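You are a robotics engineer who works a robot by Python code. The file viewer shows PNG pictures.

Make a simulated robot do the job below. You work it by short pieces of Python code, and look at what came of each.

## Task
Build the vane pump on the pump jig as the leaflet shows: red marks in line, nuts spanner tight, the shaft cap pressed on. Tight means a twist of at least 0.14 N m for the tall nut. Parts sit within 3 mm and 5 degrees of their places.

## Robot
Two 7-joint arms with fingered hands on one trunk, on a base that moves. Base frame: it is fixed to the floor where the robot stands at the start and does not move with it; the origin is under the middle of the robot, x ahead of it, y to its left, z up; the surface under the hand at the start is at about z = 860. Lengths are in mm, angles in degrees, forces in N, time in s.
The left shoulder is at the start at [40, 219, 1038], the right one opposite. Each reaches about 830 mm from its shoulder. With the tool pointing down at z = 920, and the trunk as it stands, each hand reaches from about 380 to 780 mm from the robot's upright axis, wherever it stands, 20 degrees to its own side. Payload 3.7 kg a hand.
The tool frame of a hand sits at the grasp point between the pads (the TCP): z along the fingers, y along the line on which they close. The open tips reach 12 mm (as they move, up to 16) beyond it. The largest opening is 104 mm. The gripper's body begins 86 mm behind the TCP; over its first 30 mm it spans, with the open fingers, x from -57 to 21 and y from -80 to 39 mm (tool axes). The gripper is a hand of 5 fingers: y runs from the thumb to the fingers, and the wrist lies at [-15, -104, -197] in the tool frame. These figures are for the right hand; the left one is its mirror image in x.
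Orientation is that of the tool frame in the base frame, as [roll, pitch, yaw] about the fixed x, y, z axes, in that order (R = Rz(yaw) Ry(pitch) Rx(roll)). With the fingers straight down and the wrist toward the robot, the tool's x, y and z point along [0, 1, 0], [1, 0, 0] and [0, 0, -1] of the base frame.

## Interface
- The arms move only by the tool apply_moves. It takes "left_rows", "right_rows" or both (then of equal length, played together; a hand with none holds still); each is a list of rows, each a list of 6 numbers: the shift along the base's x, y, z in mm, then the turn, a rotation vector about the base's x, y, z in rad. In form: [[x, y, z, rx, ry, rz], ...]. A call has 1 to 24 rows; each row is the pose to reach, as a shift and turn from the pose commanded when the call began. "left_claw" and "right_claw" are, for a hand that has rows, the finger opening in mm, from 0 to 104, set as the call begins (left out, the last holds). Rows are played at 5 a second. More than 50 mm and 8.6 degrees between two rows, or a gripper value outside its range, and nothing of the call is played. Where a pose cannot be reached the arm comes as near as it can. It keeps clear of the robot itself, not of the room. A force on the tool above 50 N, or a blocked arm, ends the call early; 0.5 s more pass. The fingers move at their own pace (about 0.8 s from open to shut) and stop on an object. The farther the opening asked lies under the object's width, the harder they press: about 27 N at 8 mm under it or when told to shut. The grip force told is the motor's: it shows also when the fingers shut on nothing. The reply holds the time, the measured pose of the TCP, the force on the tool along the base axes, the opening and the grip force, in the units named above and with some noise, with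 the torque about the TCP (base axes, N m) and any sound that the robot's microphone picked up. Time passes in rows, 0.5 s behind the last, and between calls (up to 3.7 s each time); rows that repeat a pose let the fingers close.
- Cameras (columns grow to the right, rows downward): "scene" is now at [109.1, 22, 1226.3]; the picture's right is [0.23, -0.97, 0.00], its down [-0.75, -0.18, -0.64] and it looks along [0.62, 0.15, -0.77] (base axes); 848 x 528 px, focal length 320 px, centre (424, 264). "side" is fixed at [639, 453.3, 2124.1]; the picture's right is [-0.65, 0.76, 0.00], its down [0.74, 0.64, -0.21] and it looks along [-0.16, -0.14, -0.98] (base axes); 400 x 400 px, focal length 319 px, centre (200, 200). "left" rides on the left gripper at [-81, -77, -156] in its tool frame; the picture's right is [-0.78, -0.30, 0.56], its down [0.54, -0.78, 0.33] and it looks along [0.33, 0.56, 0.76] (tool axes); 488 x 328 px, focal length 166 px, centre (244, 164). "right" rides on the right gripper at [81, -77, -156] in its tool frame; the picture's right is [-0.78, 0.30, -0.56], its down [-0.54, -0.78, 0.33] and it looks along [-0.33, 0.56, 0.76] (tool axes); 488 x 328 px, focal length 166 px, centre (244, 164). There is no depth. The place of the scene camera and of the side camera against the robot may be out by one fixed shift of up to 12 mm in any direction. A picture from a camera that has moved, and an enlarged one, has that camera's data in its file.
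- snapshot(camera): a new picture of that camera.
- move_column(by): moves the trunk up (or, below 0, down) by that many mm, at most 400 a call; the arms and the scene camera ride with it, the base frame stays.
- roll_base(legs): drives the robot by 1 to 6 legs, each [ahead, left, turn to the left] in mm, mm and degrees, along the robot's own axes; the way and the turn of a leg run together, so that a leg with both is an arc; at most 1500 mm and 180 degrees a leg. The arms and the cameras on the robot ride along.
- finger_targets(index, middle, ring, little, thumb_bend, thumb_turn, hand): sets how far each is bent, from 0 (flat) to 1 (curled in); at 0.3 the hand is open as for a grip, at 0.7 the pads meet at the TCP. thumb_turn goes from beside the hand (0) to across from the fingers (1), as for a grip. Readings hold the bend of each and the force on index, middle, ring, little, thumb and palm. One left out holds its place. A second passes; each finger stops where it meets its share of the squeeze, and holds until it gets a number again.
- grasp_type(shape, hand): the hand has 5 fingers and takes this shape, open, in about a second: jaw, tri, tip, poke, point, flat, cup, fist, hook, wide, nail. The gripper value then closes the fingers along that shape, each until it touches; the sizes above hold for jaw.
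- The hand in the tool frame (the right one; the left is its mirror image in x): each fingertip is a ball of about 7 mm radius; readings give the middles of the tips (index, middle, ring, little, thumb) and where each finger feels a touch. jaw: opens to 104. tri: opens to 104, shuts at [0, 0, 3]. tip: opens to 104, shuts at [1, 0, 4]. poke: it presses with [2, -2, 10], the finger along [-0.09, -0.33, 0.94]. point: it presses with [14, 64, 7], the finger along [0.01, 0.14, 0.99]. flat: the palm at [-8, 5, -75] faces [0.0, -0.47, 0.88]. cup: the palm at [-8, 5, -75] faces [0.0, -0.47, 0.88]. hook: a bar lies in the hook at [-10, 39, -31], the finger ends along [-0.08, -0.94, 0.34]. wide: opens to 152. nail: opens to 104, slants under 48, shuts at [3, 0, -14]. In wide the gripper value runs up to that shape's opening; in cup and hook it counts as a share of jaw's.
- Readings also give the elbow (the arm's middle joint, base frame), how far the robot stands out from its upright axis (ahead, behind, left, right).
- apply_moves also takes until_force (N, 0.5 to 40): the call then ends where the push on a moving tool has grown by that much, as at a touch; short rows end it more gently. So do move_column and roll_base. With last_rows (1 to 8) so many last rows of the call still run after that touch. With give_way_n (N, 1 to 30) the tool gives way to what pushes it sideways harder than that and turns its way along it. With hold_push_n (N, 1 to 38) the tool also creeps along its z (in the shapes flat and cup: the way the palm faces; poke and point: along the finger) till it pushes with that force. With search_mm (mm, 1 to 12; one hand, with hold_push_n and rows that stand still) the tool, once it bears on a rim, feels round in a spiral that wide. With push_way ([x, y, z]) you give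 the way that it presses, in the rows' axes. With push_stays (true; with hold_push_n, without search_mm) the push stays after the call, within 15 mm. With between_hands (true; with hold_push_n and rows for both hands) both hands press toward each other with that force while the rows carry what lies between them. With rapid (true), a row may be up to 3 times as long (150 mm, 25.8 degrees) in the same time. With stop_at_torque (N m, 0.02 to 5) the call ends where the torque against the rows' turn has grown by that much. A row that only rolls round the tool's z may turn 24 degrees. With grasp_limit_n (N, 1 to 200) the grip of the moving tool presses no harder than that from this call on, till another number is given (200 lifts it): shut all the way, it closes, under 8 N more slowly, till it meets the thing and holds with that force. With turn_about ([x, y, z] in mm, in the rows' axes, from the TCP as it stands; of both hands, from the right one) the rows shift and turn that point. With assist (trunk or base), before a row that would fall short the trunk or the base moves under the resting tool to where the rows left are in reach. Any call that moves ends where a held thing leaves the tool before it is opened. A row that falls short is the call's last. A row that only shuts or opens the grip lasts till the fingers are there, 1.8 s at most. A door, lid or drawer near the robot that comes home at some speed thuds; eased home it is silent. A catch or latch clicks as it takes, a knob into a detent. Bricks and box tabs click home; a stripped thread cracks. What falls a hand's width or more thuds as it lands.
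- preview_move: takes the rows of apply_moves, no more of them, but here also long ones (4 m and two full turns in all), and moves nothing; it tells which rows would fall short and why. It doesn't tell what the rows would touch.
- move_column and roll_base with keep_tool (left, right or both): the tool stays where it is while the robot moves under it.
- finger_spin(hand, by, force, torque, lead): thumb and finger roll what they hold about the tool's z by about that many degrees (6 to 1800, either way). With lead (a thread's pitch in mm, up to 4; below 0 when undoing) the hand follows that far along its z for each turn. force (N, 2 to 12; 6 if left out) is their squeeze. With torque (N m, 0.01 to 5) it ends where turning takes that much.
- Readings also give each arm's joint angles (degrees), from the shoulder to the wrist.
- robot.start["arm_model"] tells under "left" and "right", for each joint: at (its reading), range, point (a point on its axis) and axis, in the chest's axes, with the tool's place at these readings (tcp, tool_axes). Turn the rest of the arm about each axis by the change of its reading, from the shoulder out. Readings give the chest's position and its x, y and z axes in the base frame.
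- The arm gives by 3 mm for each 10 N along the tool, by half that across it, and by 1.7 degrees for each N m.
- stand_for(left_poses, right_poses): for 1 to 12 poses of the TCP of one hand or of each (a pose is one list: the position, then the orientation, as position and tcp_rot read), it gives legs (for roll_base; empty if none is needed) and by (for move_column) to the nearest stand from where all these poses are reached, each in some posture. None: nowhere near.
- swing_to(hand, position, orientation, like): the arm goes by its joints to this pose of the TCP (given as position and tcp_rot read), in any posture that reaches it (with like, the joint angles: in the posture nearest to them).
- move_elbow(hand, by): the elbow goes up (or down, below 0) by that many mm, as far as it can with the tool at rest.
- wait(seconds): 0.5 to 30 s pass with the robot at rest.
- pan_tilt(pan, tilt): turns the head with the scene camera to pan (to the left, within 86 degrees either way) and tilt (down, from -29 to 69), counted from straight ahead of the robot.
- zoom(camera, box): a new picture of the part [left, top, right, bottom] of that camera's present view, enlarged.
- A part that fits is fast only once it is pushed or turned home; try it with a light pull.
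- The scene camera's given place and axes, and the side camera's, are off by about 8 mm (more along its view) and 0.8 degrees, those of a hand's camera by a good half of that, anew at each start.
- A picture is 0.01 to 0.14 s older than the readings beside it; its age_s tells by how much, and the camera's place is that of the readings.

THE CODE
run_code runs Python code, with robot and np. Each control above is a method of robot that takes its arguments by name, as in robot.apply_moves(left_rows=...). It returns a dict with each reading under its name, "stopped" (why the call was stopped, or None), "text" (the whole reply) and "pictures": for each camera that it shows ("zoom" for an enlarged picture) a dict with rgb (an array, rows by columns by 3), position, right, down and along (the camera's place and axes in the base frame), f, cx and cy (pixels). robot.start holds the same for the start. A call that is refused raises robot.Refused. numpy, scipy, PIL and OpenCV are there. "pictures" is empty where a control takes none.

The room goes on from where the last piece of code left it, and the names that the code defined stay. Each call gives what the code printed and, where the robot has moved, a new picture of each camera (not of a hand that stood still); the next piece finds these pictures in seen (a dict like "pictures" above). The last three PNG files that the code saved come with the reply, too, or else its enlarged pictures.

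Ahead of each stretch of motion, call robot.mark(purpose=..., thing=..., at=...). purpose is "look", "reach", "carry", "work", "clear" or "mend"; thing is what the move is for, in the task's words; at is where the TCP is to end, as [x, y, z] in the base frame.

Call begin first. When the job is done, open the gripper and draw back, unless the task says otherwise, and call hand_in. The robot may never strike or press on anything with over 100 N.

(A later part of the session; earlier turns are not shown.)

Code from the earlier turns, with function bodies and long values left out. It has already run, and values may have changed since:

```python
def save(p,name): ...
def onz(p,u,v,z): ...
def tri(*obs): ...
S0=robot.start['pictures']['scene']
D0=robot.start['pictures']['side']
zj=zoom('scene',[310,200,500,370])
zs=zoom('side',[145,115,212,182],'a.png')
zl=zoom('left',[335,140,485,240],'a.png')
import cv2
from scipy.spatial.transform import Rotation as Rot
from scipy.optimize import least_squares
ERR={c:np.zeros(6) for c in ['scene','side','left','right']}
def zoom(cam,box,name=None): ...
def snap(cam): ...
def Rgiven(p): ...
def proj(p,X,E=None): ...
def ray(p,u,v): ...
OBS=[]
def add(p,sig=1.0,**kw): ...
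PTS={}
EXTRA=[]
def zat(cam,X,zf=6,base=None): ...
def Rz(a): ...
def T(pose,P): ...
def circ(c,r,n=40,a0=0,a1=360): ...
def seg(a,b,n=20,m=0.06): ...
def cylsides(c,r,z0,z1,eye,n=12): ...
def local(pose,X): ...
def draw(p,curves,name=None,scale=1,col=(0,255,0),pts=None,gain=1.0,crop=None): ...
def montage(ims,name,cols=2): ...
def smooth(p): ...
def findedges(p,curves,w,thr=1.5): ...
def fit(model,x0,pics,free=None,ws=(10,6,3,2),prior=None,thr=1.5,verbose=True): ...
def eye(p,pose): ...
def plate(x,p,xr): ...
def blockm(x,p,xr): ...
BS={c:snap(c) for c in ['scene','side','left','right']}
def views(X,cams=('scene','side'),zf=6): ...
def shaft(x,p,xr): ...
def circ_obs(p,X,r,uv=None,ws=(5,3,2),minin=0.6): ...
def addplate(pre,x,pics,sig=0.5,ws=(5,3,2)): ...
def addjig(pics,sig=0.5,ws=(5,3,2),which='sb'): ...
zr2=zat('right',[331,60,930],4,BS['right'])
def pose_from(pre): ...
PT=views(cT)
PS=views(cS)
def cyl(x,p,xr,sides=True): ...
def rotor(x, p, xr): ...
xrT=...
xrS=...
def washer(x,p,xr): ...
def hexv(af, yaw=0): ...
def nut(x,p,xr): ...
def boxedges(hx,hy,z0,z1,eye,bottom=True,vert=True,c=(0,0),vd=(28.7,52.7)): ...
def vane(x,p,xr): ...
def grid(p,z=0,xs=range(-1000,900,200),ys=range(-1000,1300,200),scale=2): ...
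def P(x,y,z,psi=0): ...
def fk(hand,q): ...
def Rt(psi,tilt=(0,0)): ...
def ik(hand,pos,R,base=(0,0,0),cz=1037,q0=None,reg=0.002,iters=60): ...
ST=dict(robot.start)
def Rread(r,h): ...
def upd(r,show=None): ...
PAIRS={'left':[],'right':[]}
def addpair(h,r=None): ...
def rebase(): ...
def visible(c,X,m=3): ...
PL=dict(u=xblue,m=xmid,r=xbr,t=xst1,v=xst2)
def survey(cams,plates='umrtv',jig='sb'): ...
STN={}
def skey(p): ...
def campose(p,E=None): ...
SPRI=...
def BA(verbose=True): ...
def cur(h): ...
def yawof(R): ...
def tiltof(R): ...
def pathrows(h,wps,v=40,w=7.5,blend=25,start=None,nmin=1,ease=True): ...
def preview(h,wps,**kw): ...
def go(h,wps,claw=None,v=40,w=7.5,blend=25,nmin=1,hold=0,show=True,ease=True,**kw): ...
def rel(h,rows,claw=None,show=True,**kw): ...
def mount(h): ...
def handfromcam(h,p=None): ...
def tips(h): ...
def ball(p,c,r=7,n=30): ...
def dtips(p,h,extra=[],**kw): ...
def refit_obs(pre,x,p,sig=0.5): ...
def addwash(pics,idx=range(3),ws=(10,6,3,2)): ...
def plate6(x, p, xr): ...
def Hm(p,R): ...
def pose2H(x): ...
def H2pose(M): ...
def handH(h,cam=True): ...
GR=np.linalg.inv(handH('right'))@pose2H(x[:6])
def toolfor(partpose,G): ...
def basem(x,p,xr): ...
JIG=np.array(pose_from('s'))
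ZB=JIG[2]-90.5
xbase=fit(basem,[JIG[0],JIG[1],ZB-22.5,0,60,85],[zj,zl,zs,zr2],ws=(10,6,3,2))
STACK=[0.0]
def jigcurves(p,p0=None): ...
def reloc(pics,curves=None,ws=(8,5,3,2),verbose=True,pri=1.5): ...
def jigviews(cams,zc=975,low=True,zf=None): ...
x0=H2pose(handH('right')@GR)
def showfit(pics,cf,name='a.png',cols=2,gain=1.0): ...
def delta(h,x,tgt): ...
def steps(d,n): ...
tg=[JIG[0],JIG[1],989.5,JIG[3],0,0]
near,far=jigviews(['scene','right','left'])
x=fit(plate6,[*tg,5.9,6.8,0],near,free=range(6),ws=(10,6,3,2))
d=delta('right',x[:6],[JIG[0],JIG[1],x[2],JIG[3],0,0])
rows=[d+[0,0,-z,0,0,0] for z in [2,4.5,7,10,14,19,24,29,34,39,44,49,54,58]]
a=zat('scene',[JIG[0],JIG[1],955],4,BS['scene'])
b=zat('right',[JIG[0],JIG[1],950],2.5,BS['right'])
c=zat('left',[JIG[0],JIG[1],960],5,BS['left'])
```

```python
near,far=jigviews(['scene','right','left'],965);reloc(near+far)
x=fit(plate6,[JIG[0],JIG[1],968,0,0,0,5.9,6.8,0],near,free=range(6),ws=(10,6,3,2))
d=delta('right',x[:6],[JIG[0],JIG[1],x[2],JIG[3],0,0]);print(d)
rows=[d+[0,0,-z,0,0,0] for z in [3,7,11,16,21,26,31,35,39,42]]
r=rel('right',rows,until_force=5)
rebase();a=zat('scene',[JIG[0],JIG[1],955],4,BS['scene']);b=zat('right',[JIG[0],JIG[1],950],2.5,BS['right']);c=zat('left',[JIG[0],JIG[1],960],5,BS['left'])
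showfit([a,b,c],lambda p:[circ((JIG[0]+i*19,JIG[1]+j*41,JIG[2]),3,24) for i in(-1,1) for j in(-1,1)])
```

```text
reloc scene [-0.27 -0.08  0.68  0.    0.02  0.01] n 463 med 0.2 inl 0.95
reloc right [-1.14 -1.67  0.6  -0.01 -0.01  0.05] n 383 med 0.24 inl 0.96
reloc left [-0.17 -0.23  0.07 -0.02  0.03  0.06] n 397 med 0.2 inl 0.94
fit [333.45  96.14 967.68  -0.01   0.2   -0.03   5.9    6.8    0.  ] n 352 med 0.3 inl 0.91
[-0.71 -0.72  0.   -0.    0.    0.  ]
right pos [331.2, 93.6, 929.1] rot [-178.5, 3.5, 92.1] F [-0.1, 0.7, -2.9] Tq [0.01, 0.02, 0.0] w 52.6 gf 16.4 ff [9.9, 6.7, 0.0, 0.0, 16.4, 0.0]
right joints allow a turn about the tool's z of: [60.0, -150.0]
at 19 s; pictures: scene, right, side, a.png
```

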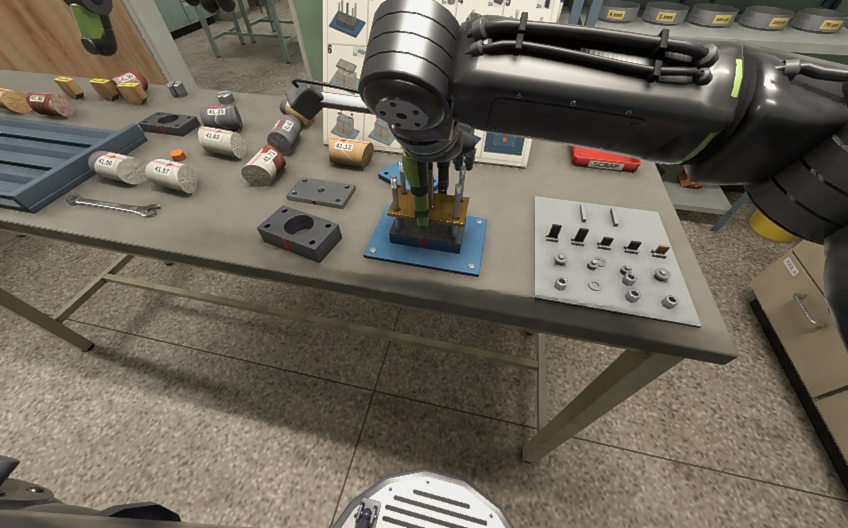

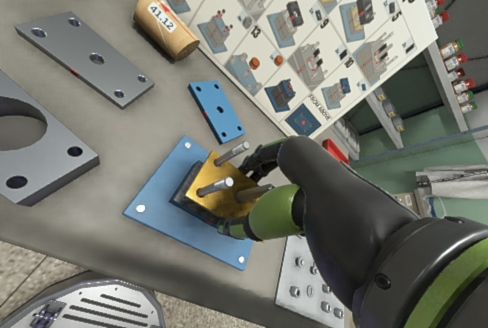

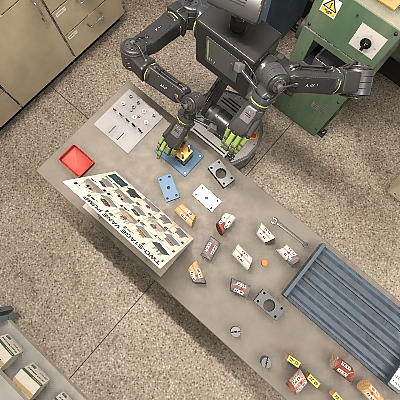

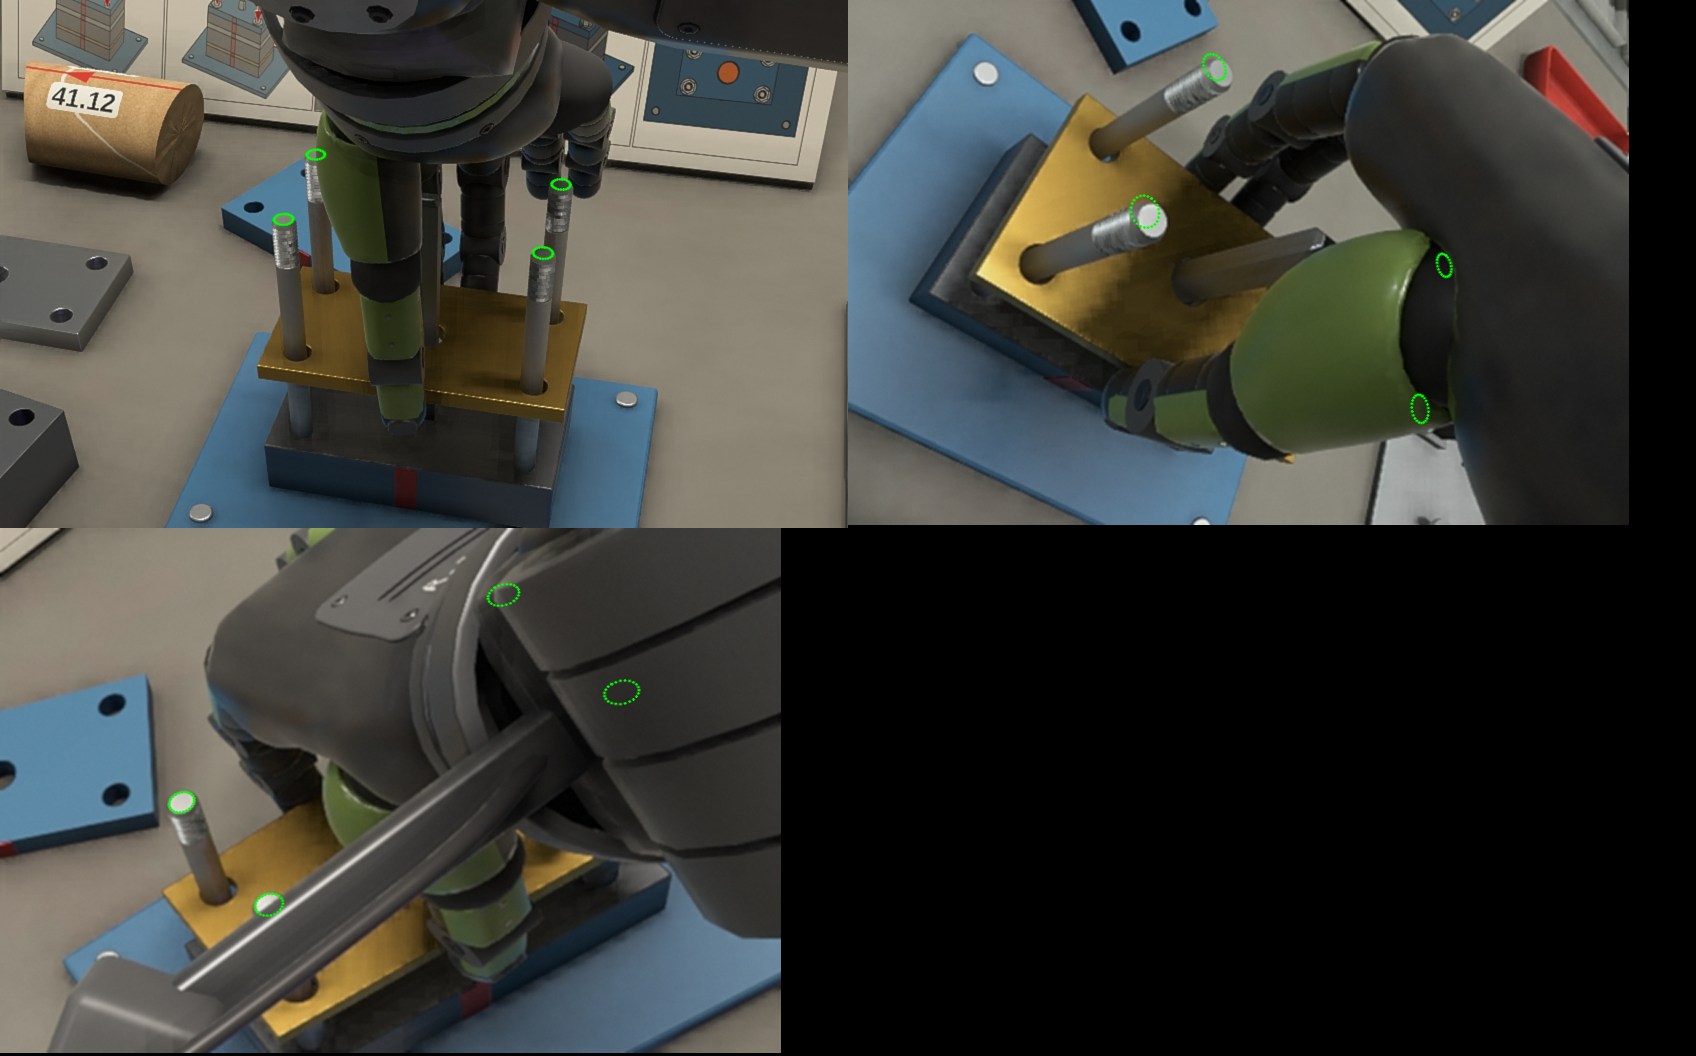

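```python
rows=[[0,0,-z] for z in [3,6,9,12,14,16,18,20,22,24,26,28,30]]
r=rel('right',rows,until_force=2.5);print(r['right_touch'])
rebase();a=zat('scene',[JIG[0],JIG[1],945],4,BS['scene']);b=zat('right',[JIG[0],JIG[1],930],2.5,BS['right'])
showfit([a,b],lambda p:[circ((JIG[0]+i*19,JIG[1]+j*41,JIG[2]),3,24) for i in(-1,1) for j in(-1,1)])
```

```text
right pos [331.5, 92.9, 907.1] rot [-178.2, 3.5, 92.1] F [2.0, -1.1, -1.0] Tq [-0.05, 0.0, 0.04] w 52.6 gf 17.6 ff [9.7, 6.6, 0.0, 2.0, 16.2, 0.0]
STOPPED: stopped in row 12 (right hand): the force on the tool changed by as much as was asked; the commanded pose now lies on the row's line, as far along as the tool got
right joints allow a turn about the tool's z of: [70.0, -150.0] | stopped in row 12 (right hand): the force on the tool changed by as much as was asked; the commanded pose now lies on the row's line, as far along as the tool got
[[8.4, 32.8, 5.2], [-12.4, 32.1, 7.3], None, [-46.6, 21.5, -71.0], [2.6, -26.2, 6.3]]
at 22 s; pictures: scene, right, side, a.png
```

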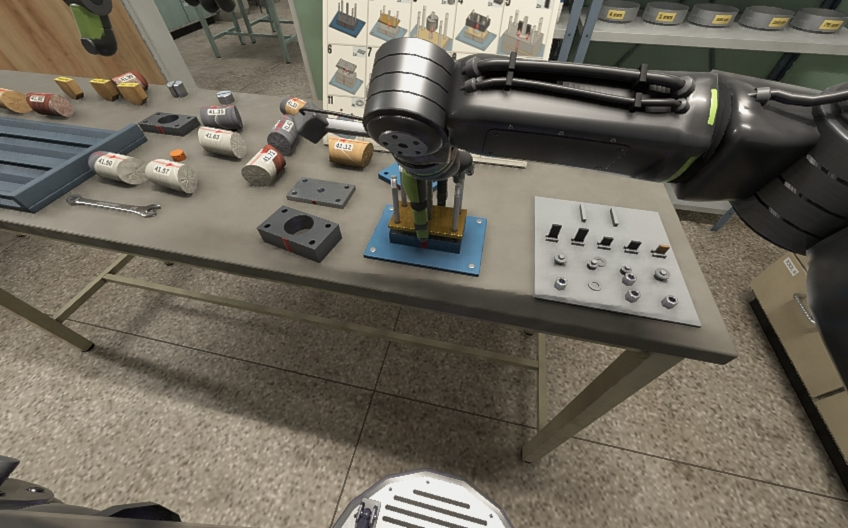

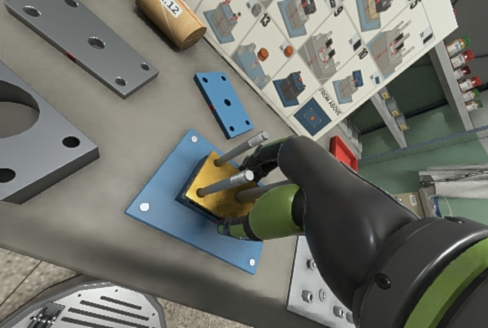

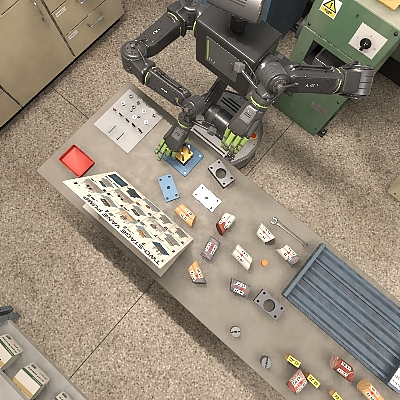

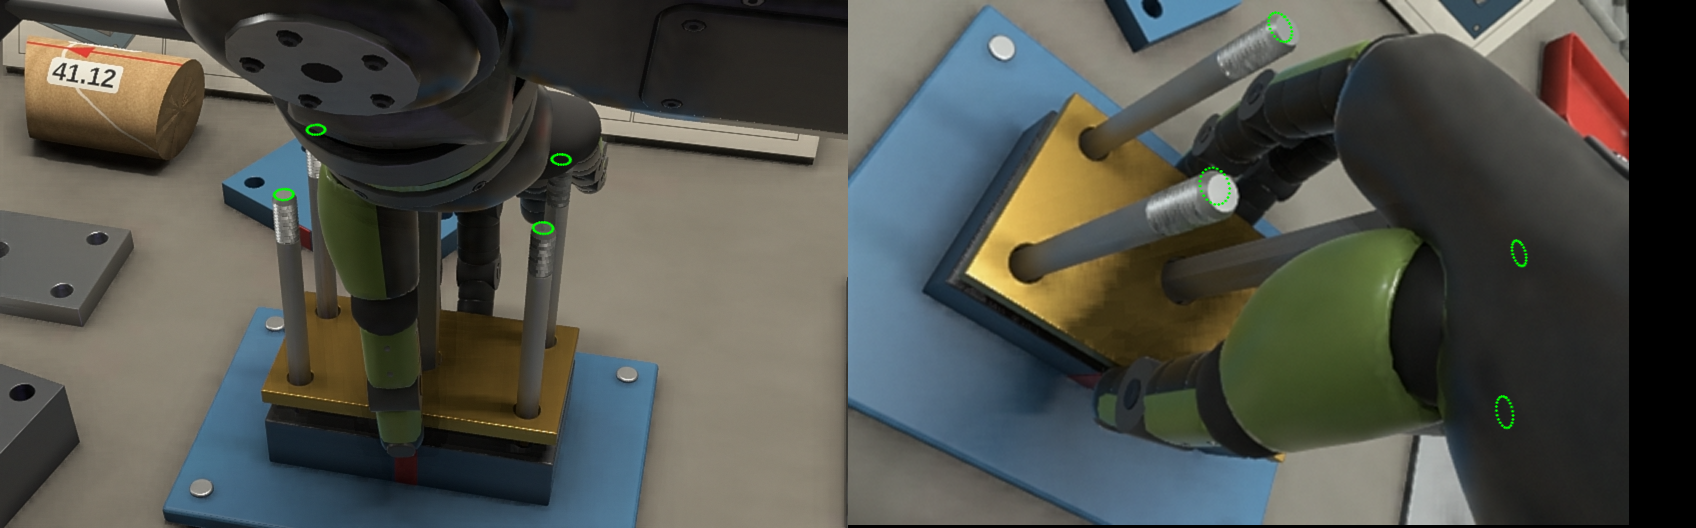

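```python
print('leaflet',onz(S0,295,183,858),onz(S0,526,209,858),[tri((S0,*a),(D0,*b)) for a,b in [((526,209),(96,205))]])
robot.mark(purpose='clear',thing='brass plate',at=[250,-120,1070])
r=upd(robot.finger_targets(index=0.37,middle=0.37,thumb_bend=0.33,hand='right'),['right']);print(r['right_fingertips'],r['right_bend']);print([l for l in r['text'].split('\n') if 'sound' in l or 'hear' in l])
rebase();a=zat('scene',[JIG[0],JIG[1],935],4,BS['scene'],);save(a,'a.png')
```

```text
leaflet [555.8  369.16 858.  ] [571.15 -53.53 858.  ] [(array([722.23, -68.69, 735.9 ]), [10.3, 10.3])]
right pos [330.0, 92.9, 906.9] rot [-178.4, 3.6, 92.2] F [1.4, -1.4, 1.3] Tq [-0.01, 0.05, 0.01] w 67.7 gf 1.2 ff [0.0, 0.1, 0.0, 2.3, 0.0, 0.0]
[[7.8, 48.3, 4.8], [-12.3, 48.6, 7.1], [-30.3, 84.3, -10.7], [-50.4, 73.1, -32.1], [1.1, -33.7, 5.7]] [0.38, 0.37, 0.12, 0.05, 0.34, 0.98]
[]
at 24 s; pictures: scene, right, side, a.png
```

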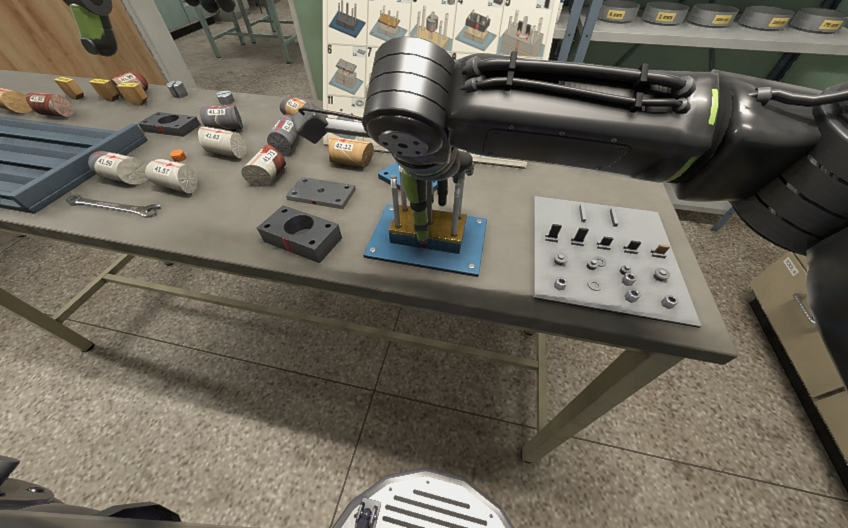

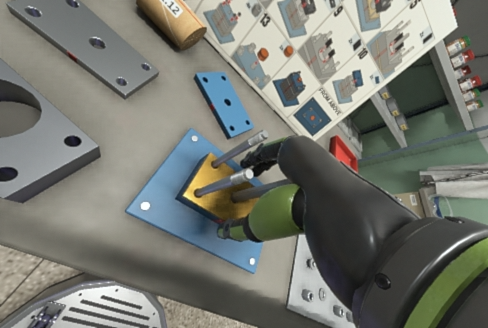

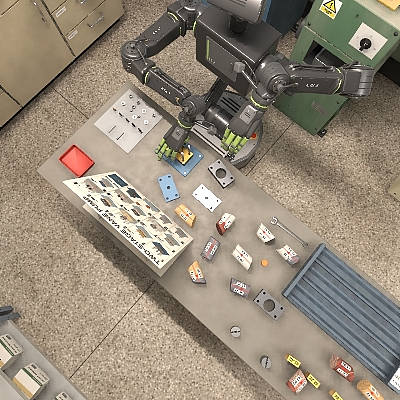

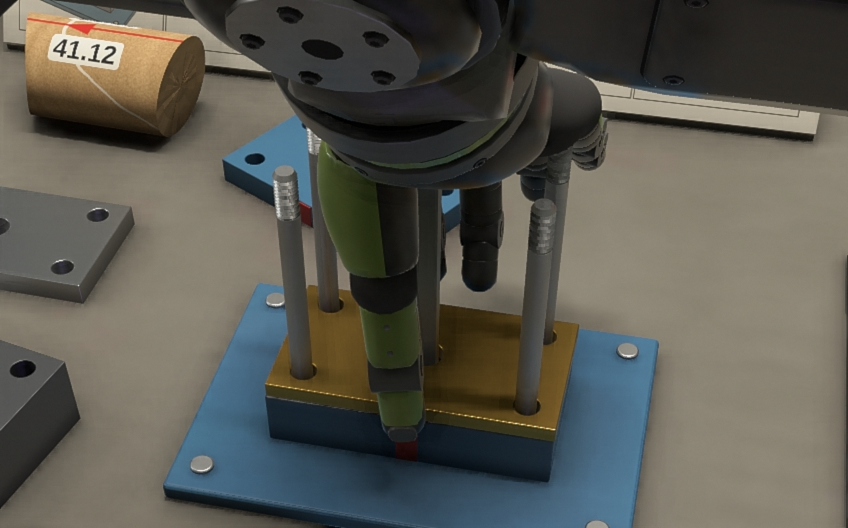

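```python
def showik(h,pos,psi,base,seeds,cz=1040):
    out=[]
    for q0 in seeds:
        q,e,m,el=ik(h,pos,Rt(psi),base,cz,q0);out.append(f'{q.round(0)} e{e:.0f} m{m:.0f} el{el.round(0)}')
    print(h,pos,psi,base,' || '.join(out))
qL=ST['left_joint angles'];qM=[90,40,80,100,-60,-80,-57]
print(fk('right',[88,41,-80,99,58,-79,59])[:2],fk('left',[88,41,80,99,-58,-79,-59])[:2],fk('left',[88,41,-80,99,58,-79,59])[:2])
seeds=[qL,[90,40,-80,100,60,-80,57],qM]
for base in [(100,560,0),(100,650,0),(60,650,-15),(40,720,-30)]:
    for psi in (-50,-63):
        showik('left',(719,855,885),psi,base,seeds[:2])
for base in [(-130,0,0),(-130,-50,0),(-100,0,0)]:
    for psi in (10,0,-15):
        showik('left',(332,95,920),psi,base,seeds[:2]);showik('left',(332,95,1020),psi,base,seeds[:2])
```

```text
(array([ 568.39, -165.14, -156.29]), array([[ 0.01,  1.  ,  0.01],
       [ 1.  , -0.01, -0.  ],
       [-0.  ,  0.01, -1.  ]])) (array([  84.33,  750.64, -138.86]), array([[-0.99,  0.15, -0.03],
       [ 0.15,  0.99,  0.04],
       [ 0.03,  0.04, -1.  ]])) (array([ 568.33,  163.88, -156.08]), array([[-0.01,  1.  ,  0.01],
       [ 1.  ,  0.01,  0.  ],
       [ 0.  ,  0.01, -1.  ]]))
left (719, 855, 885) -50 (100, 560, 0) [-66. 139.  51.  60. 145. -53. -52.] e15 m0 el[ 371.  977. 1131.] || [ 82.  44. -64.  60.  97. -74. -38.] e0 m41 el[ 379.  986. 1016.]
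left (719, 855, 885) -63 (100, 560, 0) [-66. 143.  50.  49. 156. -64. -70.] e44 m0 el[ 384.  957. 1136.] || [ 84.  39. -63.  48. 101. -82. -55.] e0 m33 el[ 396.  964. 1021.]
left (719, 855, 885) -50 (100, 650, 0) [-66. 144.  54.  68. 138. -46. -38.] e11 m0 el[ 388. 1041. 1139.] || [ 82.  39. -67.  68.  92. -70. -24.] e0 m45 el[ 397. 1052. 1015.]
left (719, 855, 885) -63 (100, 650, 0) [-66. 147.  53.  59. 150. -55. -58.] e33 m0 el[ 395. 1028. 1142.] || [ 83.  35. -65.  58.  98. -77. -42.] e0 m38 el[ 409. 1035. 1015.]
left (719, 855, 885) -50 (60, 650, -15) [-59. 126.  46.  72. 134. -47. -36.] e0 m7 el[ 390. 1044. 1131.] || [ 80.  58. -66.  72.  95. -69. -24.] e0 m46 el[ 397. 1054. 1018.]
left (719, 855, 885) -63 (60, 650, -15) [-65. 128.  52.  63. 142. -57. -55.] e0 m1 el[ 403. 1033. 1118.] || [ 80.  54. -64.  63. 101. -76. -42.] e0 m39 el[ 410. 1038. 1017.]
left (719, 855, 885) -50 (40, 720, -30) [-41. 112.  31.  83. 121. -45. -22.] e0 m25 el[ 412. 1092. 1126.] || [ 78.  75. -68.  83.  94. -65. -14.] e0 m50 el[ 420. 1101. 1029.]
left (719, 855, 885) -63 (40, 720, -30) [-48. 113.  37.  76. 132. -52. -43.] e0 m18 el[ 422. 1084. 1119.] || [ 77.  72. -65.  76. 102. -70. -32.] e0 m45 el[ 429. 1090. 1025.]
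left (332, 95, 920) 10 (-130, 0, 0) [-56. 147.  67. 118.  76. -75.  99.] e17 m0 el[ 141.  376. 1191.] || [110.  34. -97. 118.  70. -88.  95.] e0 m26 el[ 168.  378. 1133.]
left (332, 95, 1020) 10 (-130, 0, 0) [-45. 147.  71. 110.  91. -80.  87.] e17 m0 el[ 109.  375. 1232.] || [124.  32. -96. 110.  84. -90.  86.] e0 m25 el[ 142.  371. 1195.]
left (332, 95, 920) 0 (-130, 0, 0) [-52. 147.  62. 119.  77. -65.  90.] e4 m0 el[ 131.  376. 1204.] || [106.  37. -93. 119.  68. -85.  83.] e0 m25 el[ 163.  396. 1112.]
left (332, 95, 1020) 0 (-130, 0, 0) [-42. 147.  67. 111.  93. -71.  76.] e3 m0 el[ 100.  376. 1241.] || [120.  36. -91. 111.  83. -87.  76.] e0 m28 el[ 142.  387. 1175.]
left (332, 95, 920) -15 (-130, 0, 0) [-49. 145.  57. 119.  79. -53.  73.] e0 m2 el[ 117.  388. 1210.] || [ 99.  42. -85. 119.  68. -79.  65.] e0 m25 el[ 155.  416. 1083.]
left (332, 95, 1020) -15 (-130, 0, 0) [-41. 144.  64. 111.  97. -61.  59.] e0 m3 el[  90.  391. 1237.] || [114.  40. -84. 111.  84. -83.  59.] e0 m32 el[ 143.  406. 1147.]
left (332, 95, 920) 10 (-130, -50, 0) [-47. 144.  55. 121.  77. -67.  95.] e0 m3 el[ 110.  343. 1215.] || [108.  43. -95. 121.  68. -88.  88.] e0 m23 el[ 142.  372. 1113.]
left (332, 95, 1020) 10 (-130, -50, 0) [-38. 143.  62. 113.  93. -74.  81.] e0 m4 el[  79.  344. 1245.] || [122.  41. -94. 113.  83. -91.  80.] e0 m24 el[ 122.  362. 1175.]
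left (332, 95, 920) 0 (-130, -50, 0) [-45. 141.  53. 122.  77. -59.  85.] e0 m6 el[ 100.  356. 1213.] || [103.  47. -89. 122.  67. -85.  76.] e0 m22 el[ 134.  387. 1093.]
left (332, 95, 1020) 0 (-130, -50, 0) [-37. 140.  60. 114.  94. -67.  70.] e0 m7 el[  71.  357. 1239.] || [118.  44. -89. 114.  82. -88.  70.] e0 m27 el[ 121.  376. 1156.]
left (332, 95, 920) -15 (-130, -50, 0) [-43. 137.  49. 121.  81. -49.  66.] e0 m10 el[  86.  372. 1210.] || [ 96.  51. -82. 121.  70. -78.  57.] e0 m23 el[ 122.  403. 1068.]
left (332, 95, 1020) -15 (-130, -50, 0) [-36. 137.  58. 113.  99. -59.  51.] e0 m10 el[  61.  373. 1231.] || [112.  48. -82. 113.  85. -83.  52.] e0 m31 el[ 118.  391. 1130.]
left (332, 95, 920) 10 (-100, 0, 0) [-53. 147.  66. 124.  77. -77. 103.] e13 m0 el[ 164.  376. 1201.] || [113.  34. -99. 124.  72. -89. 100.] e0 m20 el[ 192.  381. 1145.]
left (332, 95, 1020) 10 (-100, 0, 0) [-41. 147.  71. 116.  93. -80.  90.] e11 m0 el[ 126.  375. 1244.] || [127.  33. -96. 116.  87. -91.  90.] e0 m24 el[ 161.  377. 1204.]
left (332, 95, 920) 0 (-100, 0, 0) [-49. 147.  61. 125.  77. -66.  94.] e1 m0 el[ 152.  376. 1216.] || [109.  38. -94. 125.  69. -86.  88.] e0 m19 el[ 187.  400. 1123.]
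left (332, 95, 1020) 0 (-100, 0, 0) [-38. 146.  67. 117.  94. -71.  80.] e0 m1 el[ 116.  379. 1251.] || [123.  37. -91. 117.  85. -88.  80.] e0 m27 el[ 162.  393. 1184.]
left (332, 95, 920) -15 (-100, 0, 0) [-46. 143.  57. 126.  78. -54.  78.] e0 m4 el[ 137.  395. 1216.] || [101.  44. -86. 126.  69. -81.  70.] e0 m18 el[ 178.  422. 1090.]
left (332, 95, 1020) -15 (-100, 0, 0) [-38. 142.  65. 117.  97. -62.  63.] e0 m5 el[ 106.  399. 1243.] || [116.  41. -85. 117.  85. -84.  63.] e0 m27 el[ 163.  413. 1154.]
at 24 s; pictures: none, as the robot has not moved
```

```python
GM={'right':(np.array([81,-77,-156.]),None),'left':(np.array([-81,-77,-156.]),None)}
def mount(h):
    A=np.array(PAIRS[h]);return GM[h][0],Rot.from_rotvec(A[:,3:]).mean().as_matrix()
print(np.array(PAIRS['right']).mean(0),np.array(PAIRS['right']).std(0))
def truehand(p):
    "tool pose from a (relocalised) hand-camera picture"
    h=p['cam'];o,R=campose(p);t,Rm=mount(h);e=ERR[h]
    Rt_=Rm@cv2.Rodrigues(np.radians(e[3:]))[0];tt=t+Rm@e[:3]
    Rh=R@Rt_.T;return Hm(o-Rh@tt,Rh)
G=np.linalg.inv(truehand(near[1]))@pose2H(x[:6]);print('plate top centre in tool',G[:3,3])
o=cur('right')[0]
wps=[(o+[0,0,100],None),((265,-140,1060),Rt(15))]
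preview('right',wps,v=36)
r=go('right',wps,v=36);addpair('right');print(r['right_joint angles'])
```

```text
[  80.97  -76.56 -155.5    -0.67    0.67    2.51] [0.92 0.47 0.73 0.   0.   0.  ]
plate top centre in tool [1.3  0.11 2.6 ]
11 rows
every row is in reach
right fingertips at the last pose, as now bent (base frame): [[310.0, -120.0, 1054.0], [316.0, -138.0, 1052.0], [355.0, -147.0, 1070.0], [349.0, -169.0, 1091.0], [233.0, -146.0, 1054.0]]
right pos [262.8, -138.7, 1059.1] rot [180.0, 0.0, 104.9] F [0.5, 0.7, 0.0] Tq [-0.04, 0.04, -0.01] w 90.4 gf 0.1 ff [0.0, 0.0, 0.1, 0.0, 0.0, 0.0]
right joints allow a turn about the tool's z of: [150.0, -160.0]
[111.0, 47.5, -66.4, 120.2, 90.3, -97.2, 58.9]
at 26 s; pictures: scene, right, side
```

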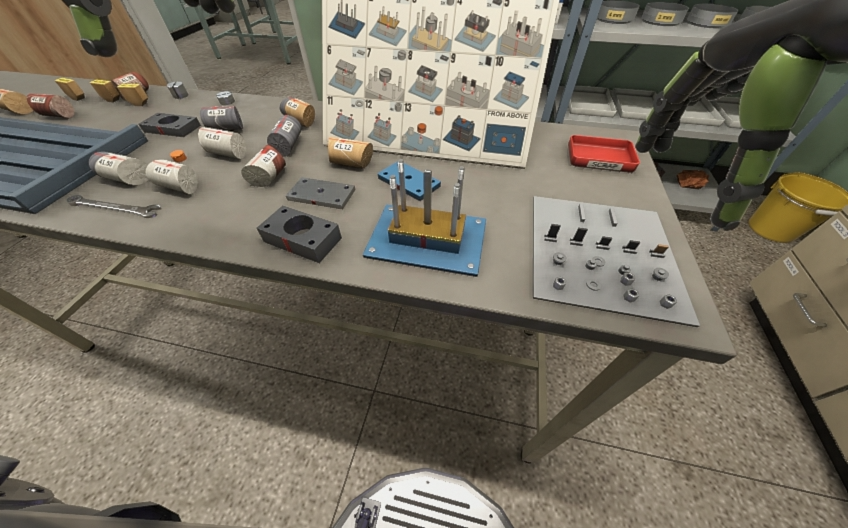

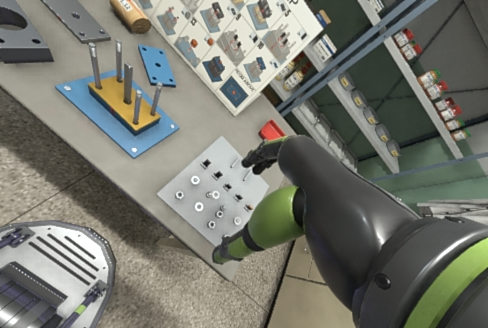

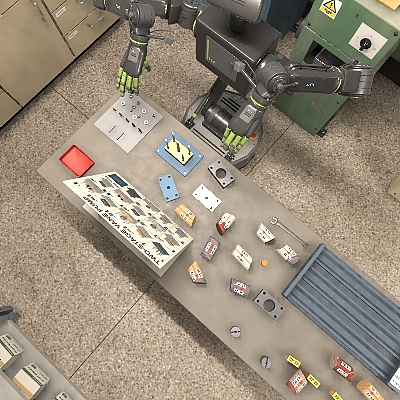

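```python
def incam(p,X): o,R=campose(p);return (np.array(X)-o)@R
def cam2tool(h,c,e):
    t,Rm=mount(h);return t+Rm@e[:3]+Rm@cv2.Rodrigues(np.radians(e[3:]))[0]@c
def add_tool_constraint(p,X,axis,val,sig):
    c=incam(p,X);h=p['cam'];EXTRA.append(lambda P,E,c=c,h=h:(cam2tool(h,c,E[h])[axis]-val)/sig)
add_tool_constraint(near[1],x[:3],1,2.5,0.6)
rebase();STACK[0]=6
out=survey(['right'],'umt')+survey(['scene'],'mt')
addwash([zat('right',PTS['w1'],6,BS['right'])])
Ps=BA()
def refresh():
    global JIG,ZB
    old=JIG.copy();JIG=np.array(pose_from('s'));ZB=JIG[2]-90.5;xbase[:3]+=JIG[:3]-old[:3];xbase[3]+=JIG[3]-old[3];print('JIG',JIG)
refresh()
near,far=jigviews(['scene','right','left'],905,low=False);reloc(near)
x=fit(plate6,[JIG[0],JIG[1],ZB+6,0,0,0,5.9,6.8,0],near,free=range(6),ws=(6,3,2));print(x[:4]-[JIG[0],JIG[1],ZB,JIG[3]])
save(near[0],'a.png')
```

```text
right ['sNL', 'sNR', 'sFL', 'sFR', 'bNL']
right ['sNR', 'sFR', 'bFR']
u right ['NL', 'NR', 'FL', 'FR']
m right ['NR', 'FR']
scene ['sNL', 'sNR', 'sFL', 'sFR']
scene ['sNL', 'sNR', 'sFR', 'bFR']
m scene ['NL', 'NR', 'FL', 'FR']
t scene ['NL', 'NR', 'FL', 'FR']
right [0, 1, 2]
cost 23.8 n 563
scene [ 4.4   3.66 16.55  1.28  0.21  0.76] +- [1.57 1.57 1.9  0.07 0.09 0.09]
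side [ 3.52  3.04  7.75 -0.07  0.44 -0.3 ] +- [2.74 2.63 2.97 0.11 0.11 0.11]
left [ 0.28  0.06 -3.75 -0.13 -0.39  0.16] +- [1.72 1.35 1.95 0.1  0.09 0.1 ]
right [ 2.69 -2.53  5.89  0.05  0.05  0.06] +- [1.69 1.15 1.86 0.09 0.08 0.1 ]
JIG [334.7   94.37 978.09   0.06]
reloc scene [ 0.01 -0.14  1.34  0.02 -0.    0.01] n 231 med 0.16 inl 0.93
reloc right [-0.32 -0.24  1.02  0.03  0.    0.02] n 170 med 0.1 inl 0.98
reloc left [-0.5  -0.5   1.32  0.02 -0.   -0.04] n 263 med 0.21 inl 0.98
fit [334.69  93.79 893.53  -0.21   0.06  -0.12   5.9    6.8    0.  ] n 468 med 0.16 inl 0.97
[-0.01 -0.58  5.94 -0.27]
at 26 s; pictures: a.png
```

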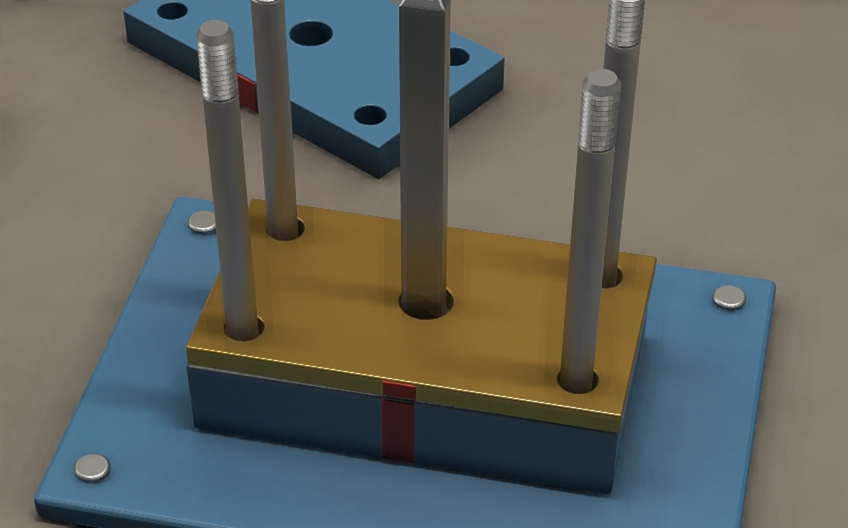

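```python
def jigcurves(p,p0=None):
    pose=[JIG[0],JIG[1],ZB,JIG[3]];e=eye(p,pose);h=STACK[0]
    bx=boxedges(28.55,52.6,-22.5,0,e)
    cs=[c for c in bx if c[:,2].max()<-1]
    for a in(-1,1):
        for b in(-1,1):
            if h<60: cs+=cylsides((a*19,b*41),3.81,h+3,70,e,16)
            if 'ns'+str((a,b)) not in HIDE: cs+=[circ((a*19,b*41,90.5),2.98,24)]
    cs=[T(pose,c) for c in cs]
    cs+=[circ(PTS[n],4.0,24) for n in('bNL','bNR','bFL','bFR')]
    return cs+[T(xbase[:4],c) for c in boxedges(*xbase[4:6],-8,0,e,bottom=False,vert=False)]
HIDE=set()
xrT=fit(rotor,xrT,PT,free=[0,1,2,3],ws=(10,6,3,2));xrS=fit(rotor,xrS,PS,free=[0,1,2,3],ws=(10,6,3,2))
robot.mark(purpose='reach',thing='tall rotor',at=[float(xrT[0]),float(xrT[1]),883])
r=upd(robot.roll_base(legs=[[215,630,0]]),['left','right']);print(r['robot x, y, heading'],r['chest position'])
```

```text
fit [723.1  858.05 887.19 -63.12  17.69  29.7    3.21   5.21   2.33   7.55] n 248 med 0.11 inl 0.98
fit [715.17 711.24 877.15  45.72  17.72  19.7    3.15   5.17   2.3    7.6 ] n 224 med 0.15 inl 0.97
left pos [444.4, 898.7, 1154.0] rot [-179.8, 0.2, 90.2] F [0.7, -0.1, -0.1] Tq [0.04, -0.01, -0.02] w 103.7 gf 0.1 ff [0.0, 0.0, 0.1, 0.0, 0.0, 0.0]
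right pos [477.5, 488.7, 1060.0] rot [-179.9, 0.1, 104.8] F [-0.6, -0.3, 0.4] Tq [0.01, 0.01, 0.0] w 90.1 gf 0.0 ff [0.1, 0.1, 0.0, 0.0, 0.0, 0.0]
[80.9, 625.5, 0.3] [83.8, 629.7, 1038.6]
at 30 s; pictures: scene, right, left, side
```

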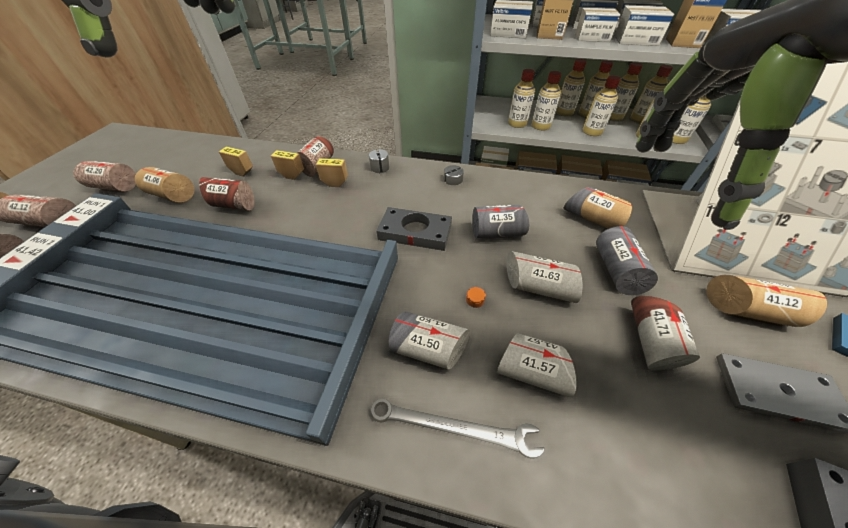

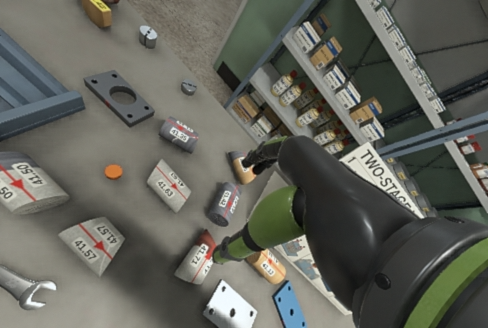

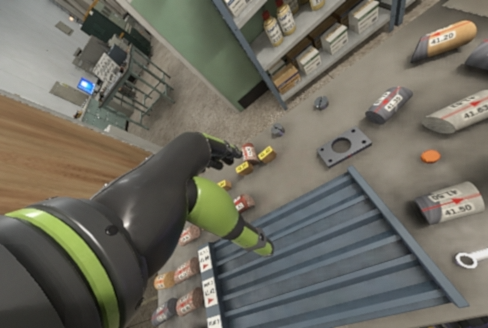

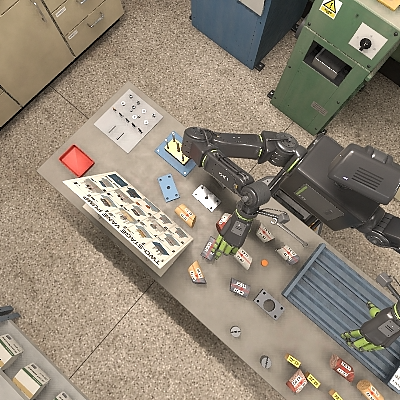

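```python
addpair('left');addpair('right');rebase()
PL['v'][:4]=pose_from('v');PL['m'][:4]=pose_from('m')
Pv=[zat(c,PL['v'][:3],6,BS[c]) for c in('scene','left','right')]
for p in Pv: refit_obs('v',PL['v'],p)
for c in('scene','right'): refit_obs('m',PL['m'],zat(c,PL['m'][:3],5 if c=='scene' else 4,BS[c]))
PT2=[zat(c,xrT[:3],6,BS[c]) for c in('scene','left','right')];PS2=[zat(c,xrS[:3],6,BS[c]) for c in('scene','left','right')]
for nm,xx,ps in(('oT',xrT,PT+PT2),('oS',xrS,PS+PS2)):
    PTS[nm]=xx[:3].copy()
    for p in ps:
        x=fit(rotor,xx,[p],free=[0,1],ws=(12,8,5,3,2),verbose=False);OBS.append((p,nm,*proj(p,x[:3]),0.6))
Ps=BA();refresh()
xrT[:3]=PTS['oT'];xrS[:3]=PTS['oS']
xrT=fit(rotor,xrT,[PT[1]]+PT2,ws=(3,2));xrS=fit(rotor,xrS,[PS[1]]+PS2,ws=(3,2))
PSp2=[zoom('scene',[355,375,495,462]),zoom('scene',[470,395,590,470]),zoom('scene',[355,350,565,480])]
showfit(PT2,lambda p:rotor(xrT,p,xrT),'a.png')
montage(PSp2,'b.png')
```

```text
v scene ['NL', 'NR', 'FL', 'FR']
v left ['NL', 'NR', 'FL', 'FR']
v right ['NL', 'NR', 'FL', 'FR']
m scene ['NL', 'NR', 'FL', 'FR']
m right ['NL', 'FL', 'FR']
cost 29.6 n 639
scene [ 5.26  3.26 16.34  1.3   0.17  0.73] +- [1.36 1.53 1.87 0.06 0.04 0.04]
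side [ 3.67  1.72  9.72 -0.07  0.42 -0.35] +- [2.25 2.23 2.34 0.09 0.09 0.04]
left [ 0.95 -0.26 -4.33 -0.17 -0.41  0.14] +- [1.63 1.27 1.88 0.08 0.07 0.06]
right [ 3.26 -2.21  5.75  0.07  0.04  0.04] +- [1.66 1.11 1.87 0.06 0.07 0.05]
JIG [334.37  93.65 978.97   0.11]
fit [721.21 855.83 888.6  -63.13  17.76  29.81   3.14   5.06   2.31   7.63] n 464 med 0.16 inl 0.96
fit [713.48 709.4  878.51  45.75  17.74  19.97   3.17   5.22   2.3    7.59] n 437 med 0.17 inl 0.95
at 30 s; pictures: a.png, b.png
```

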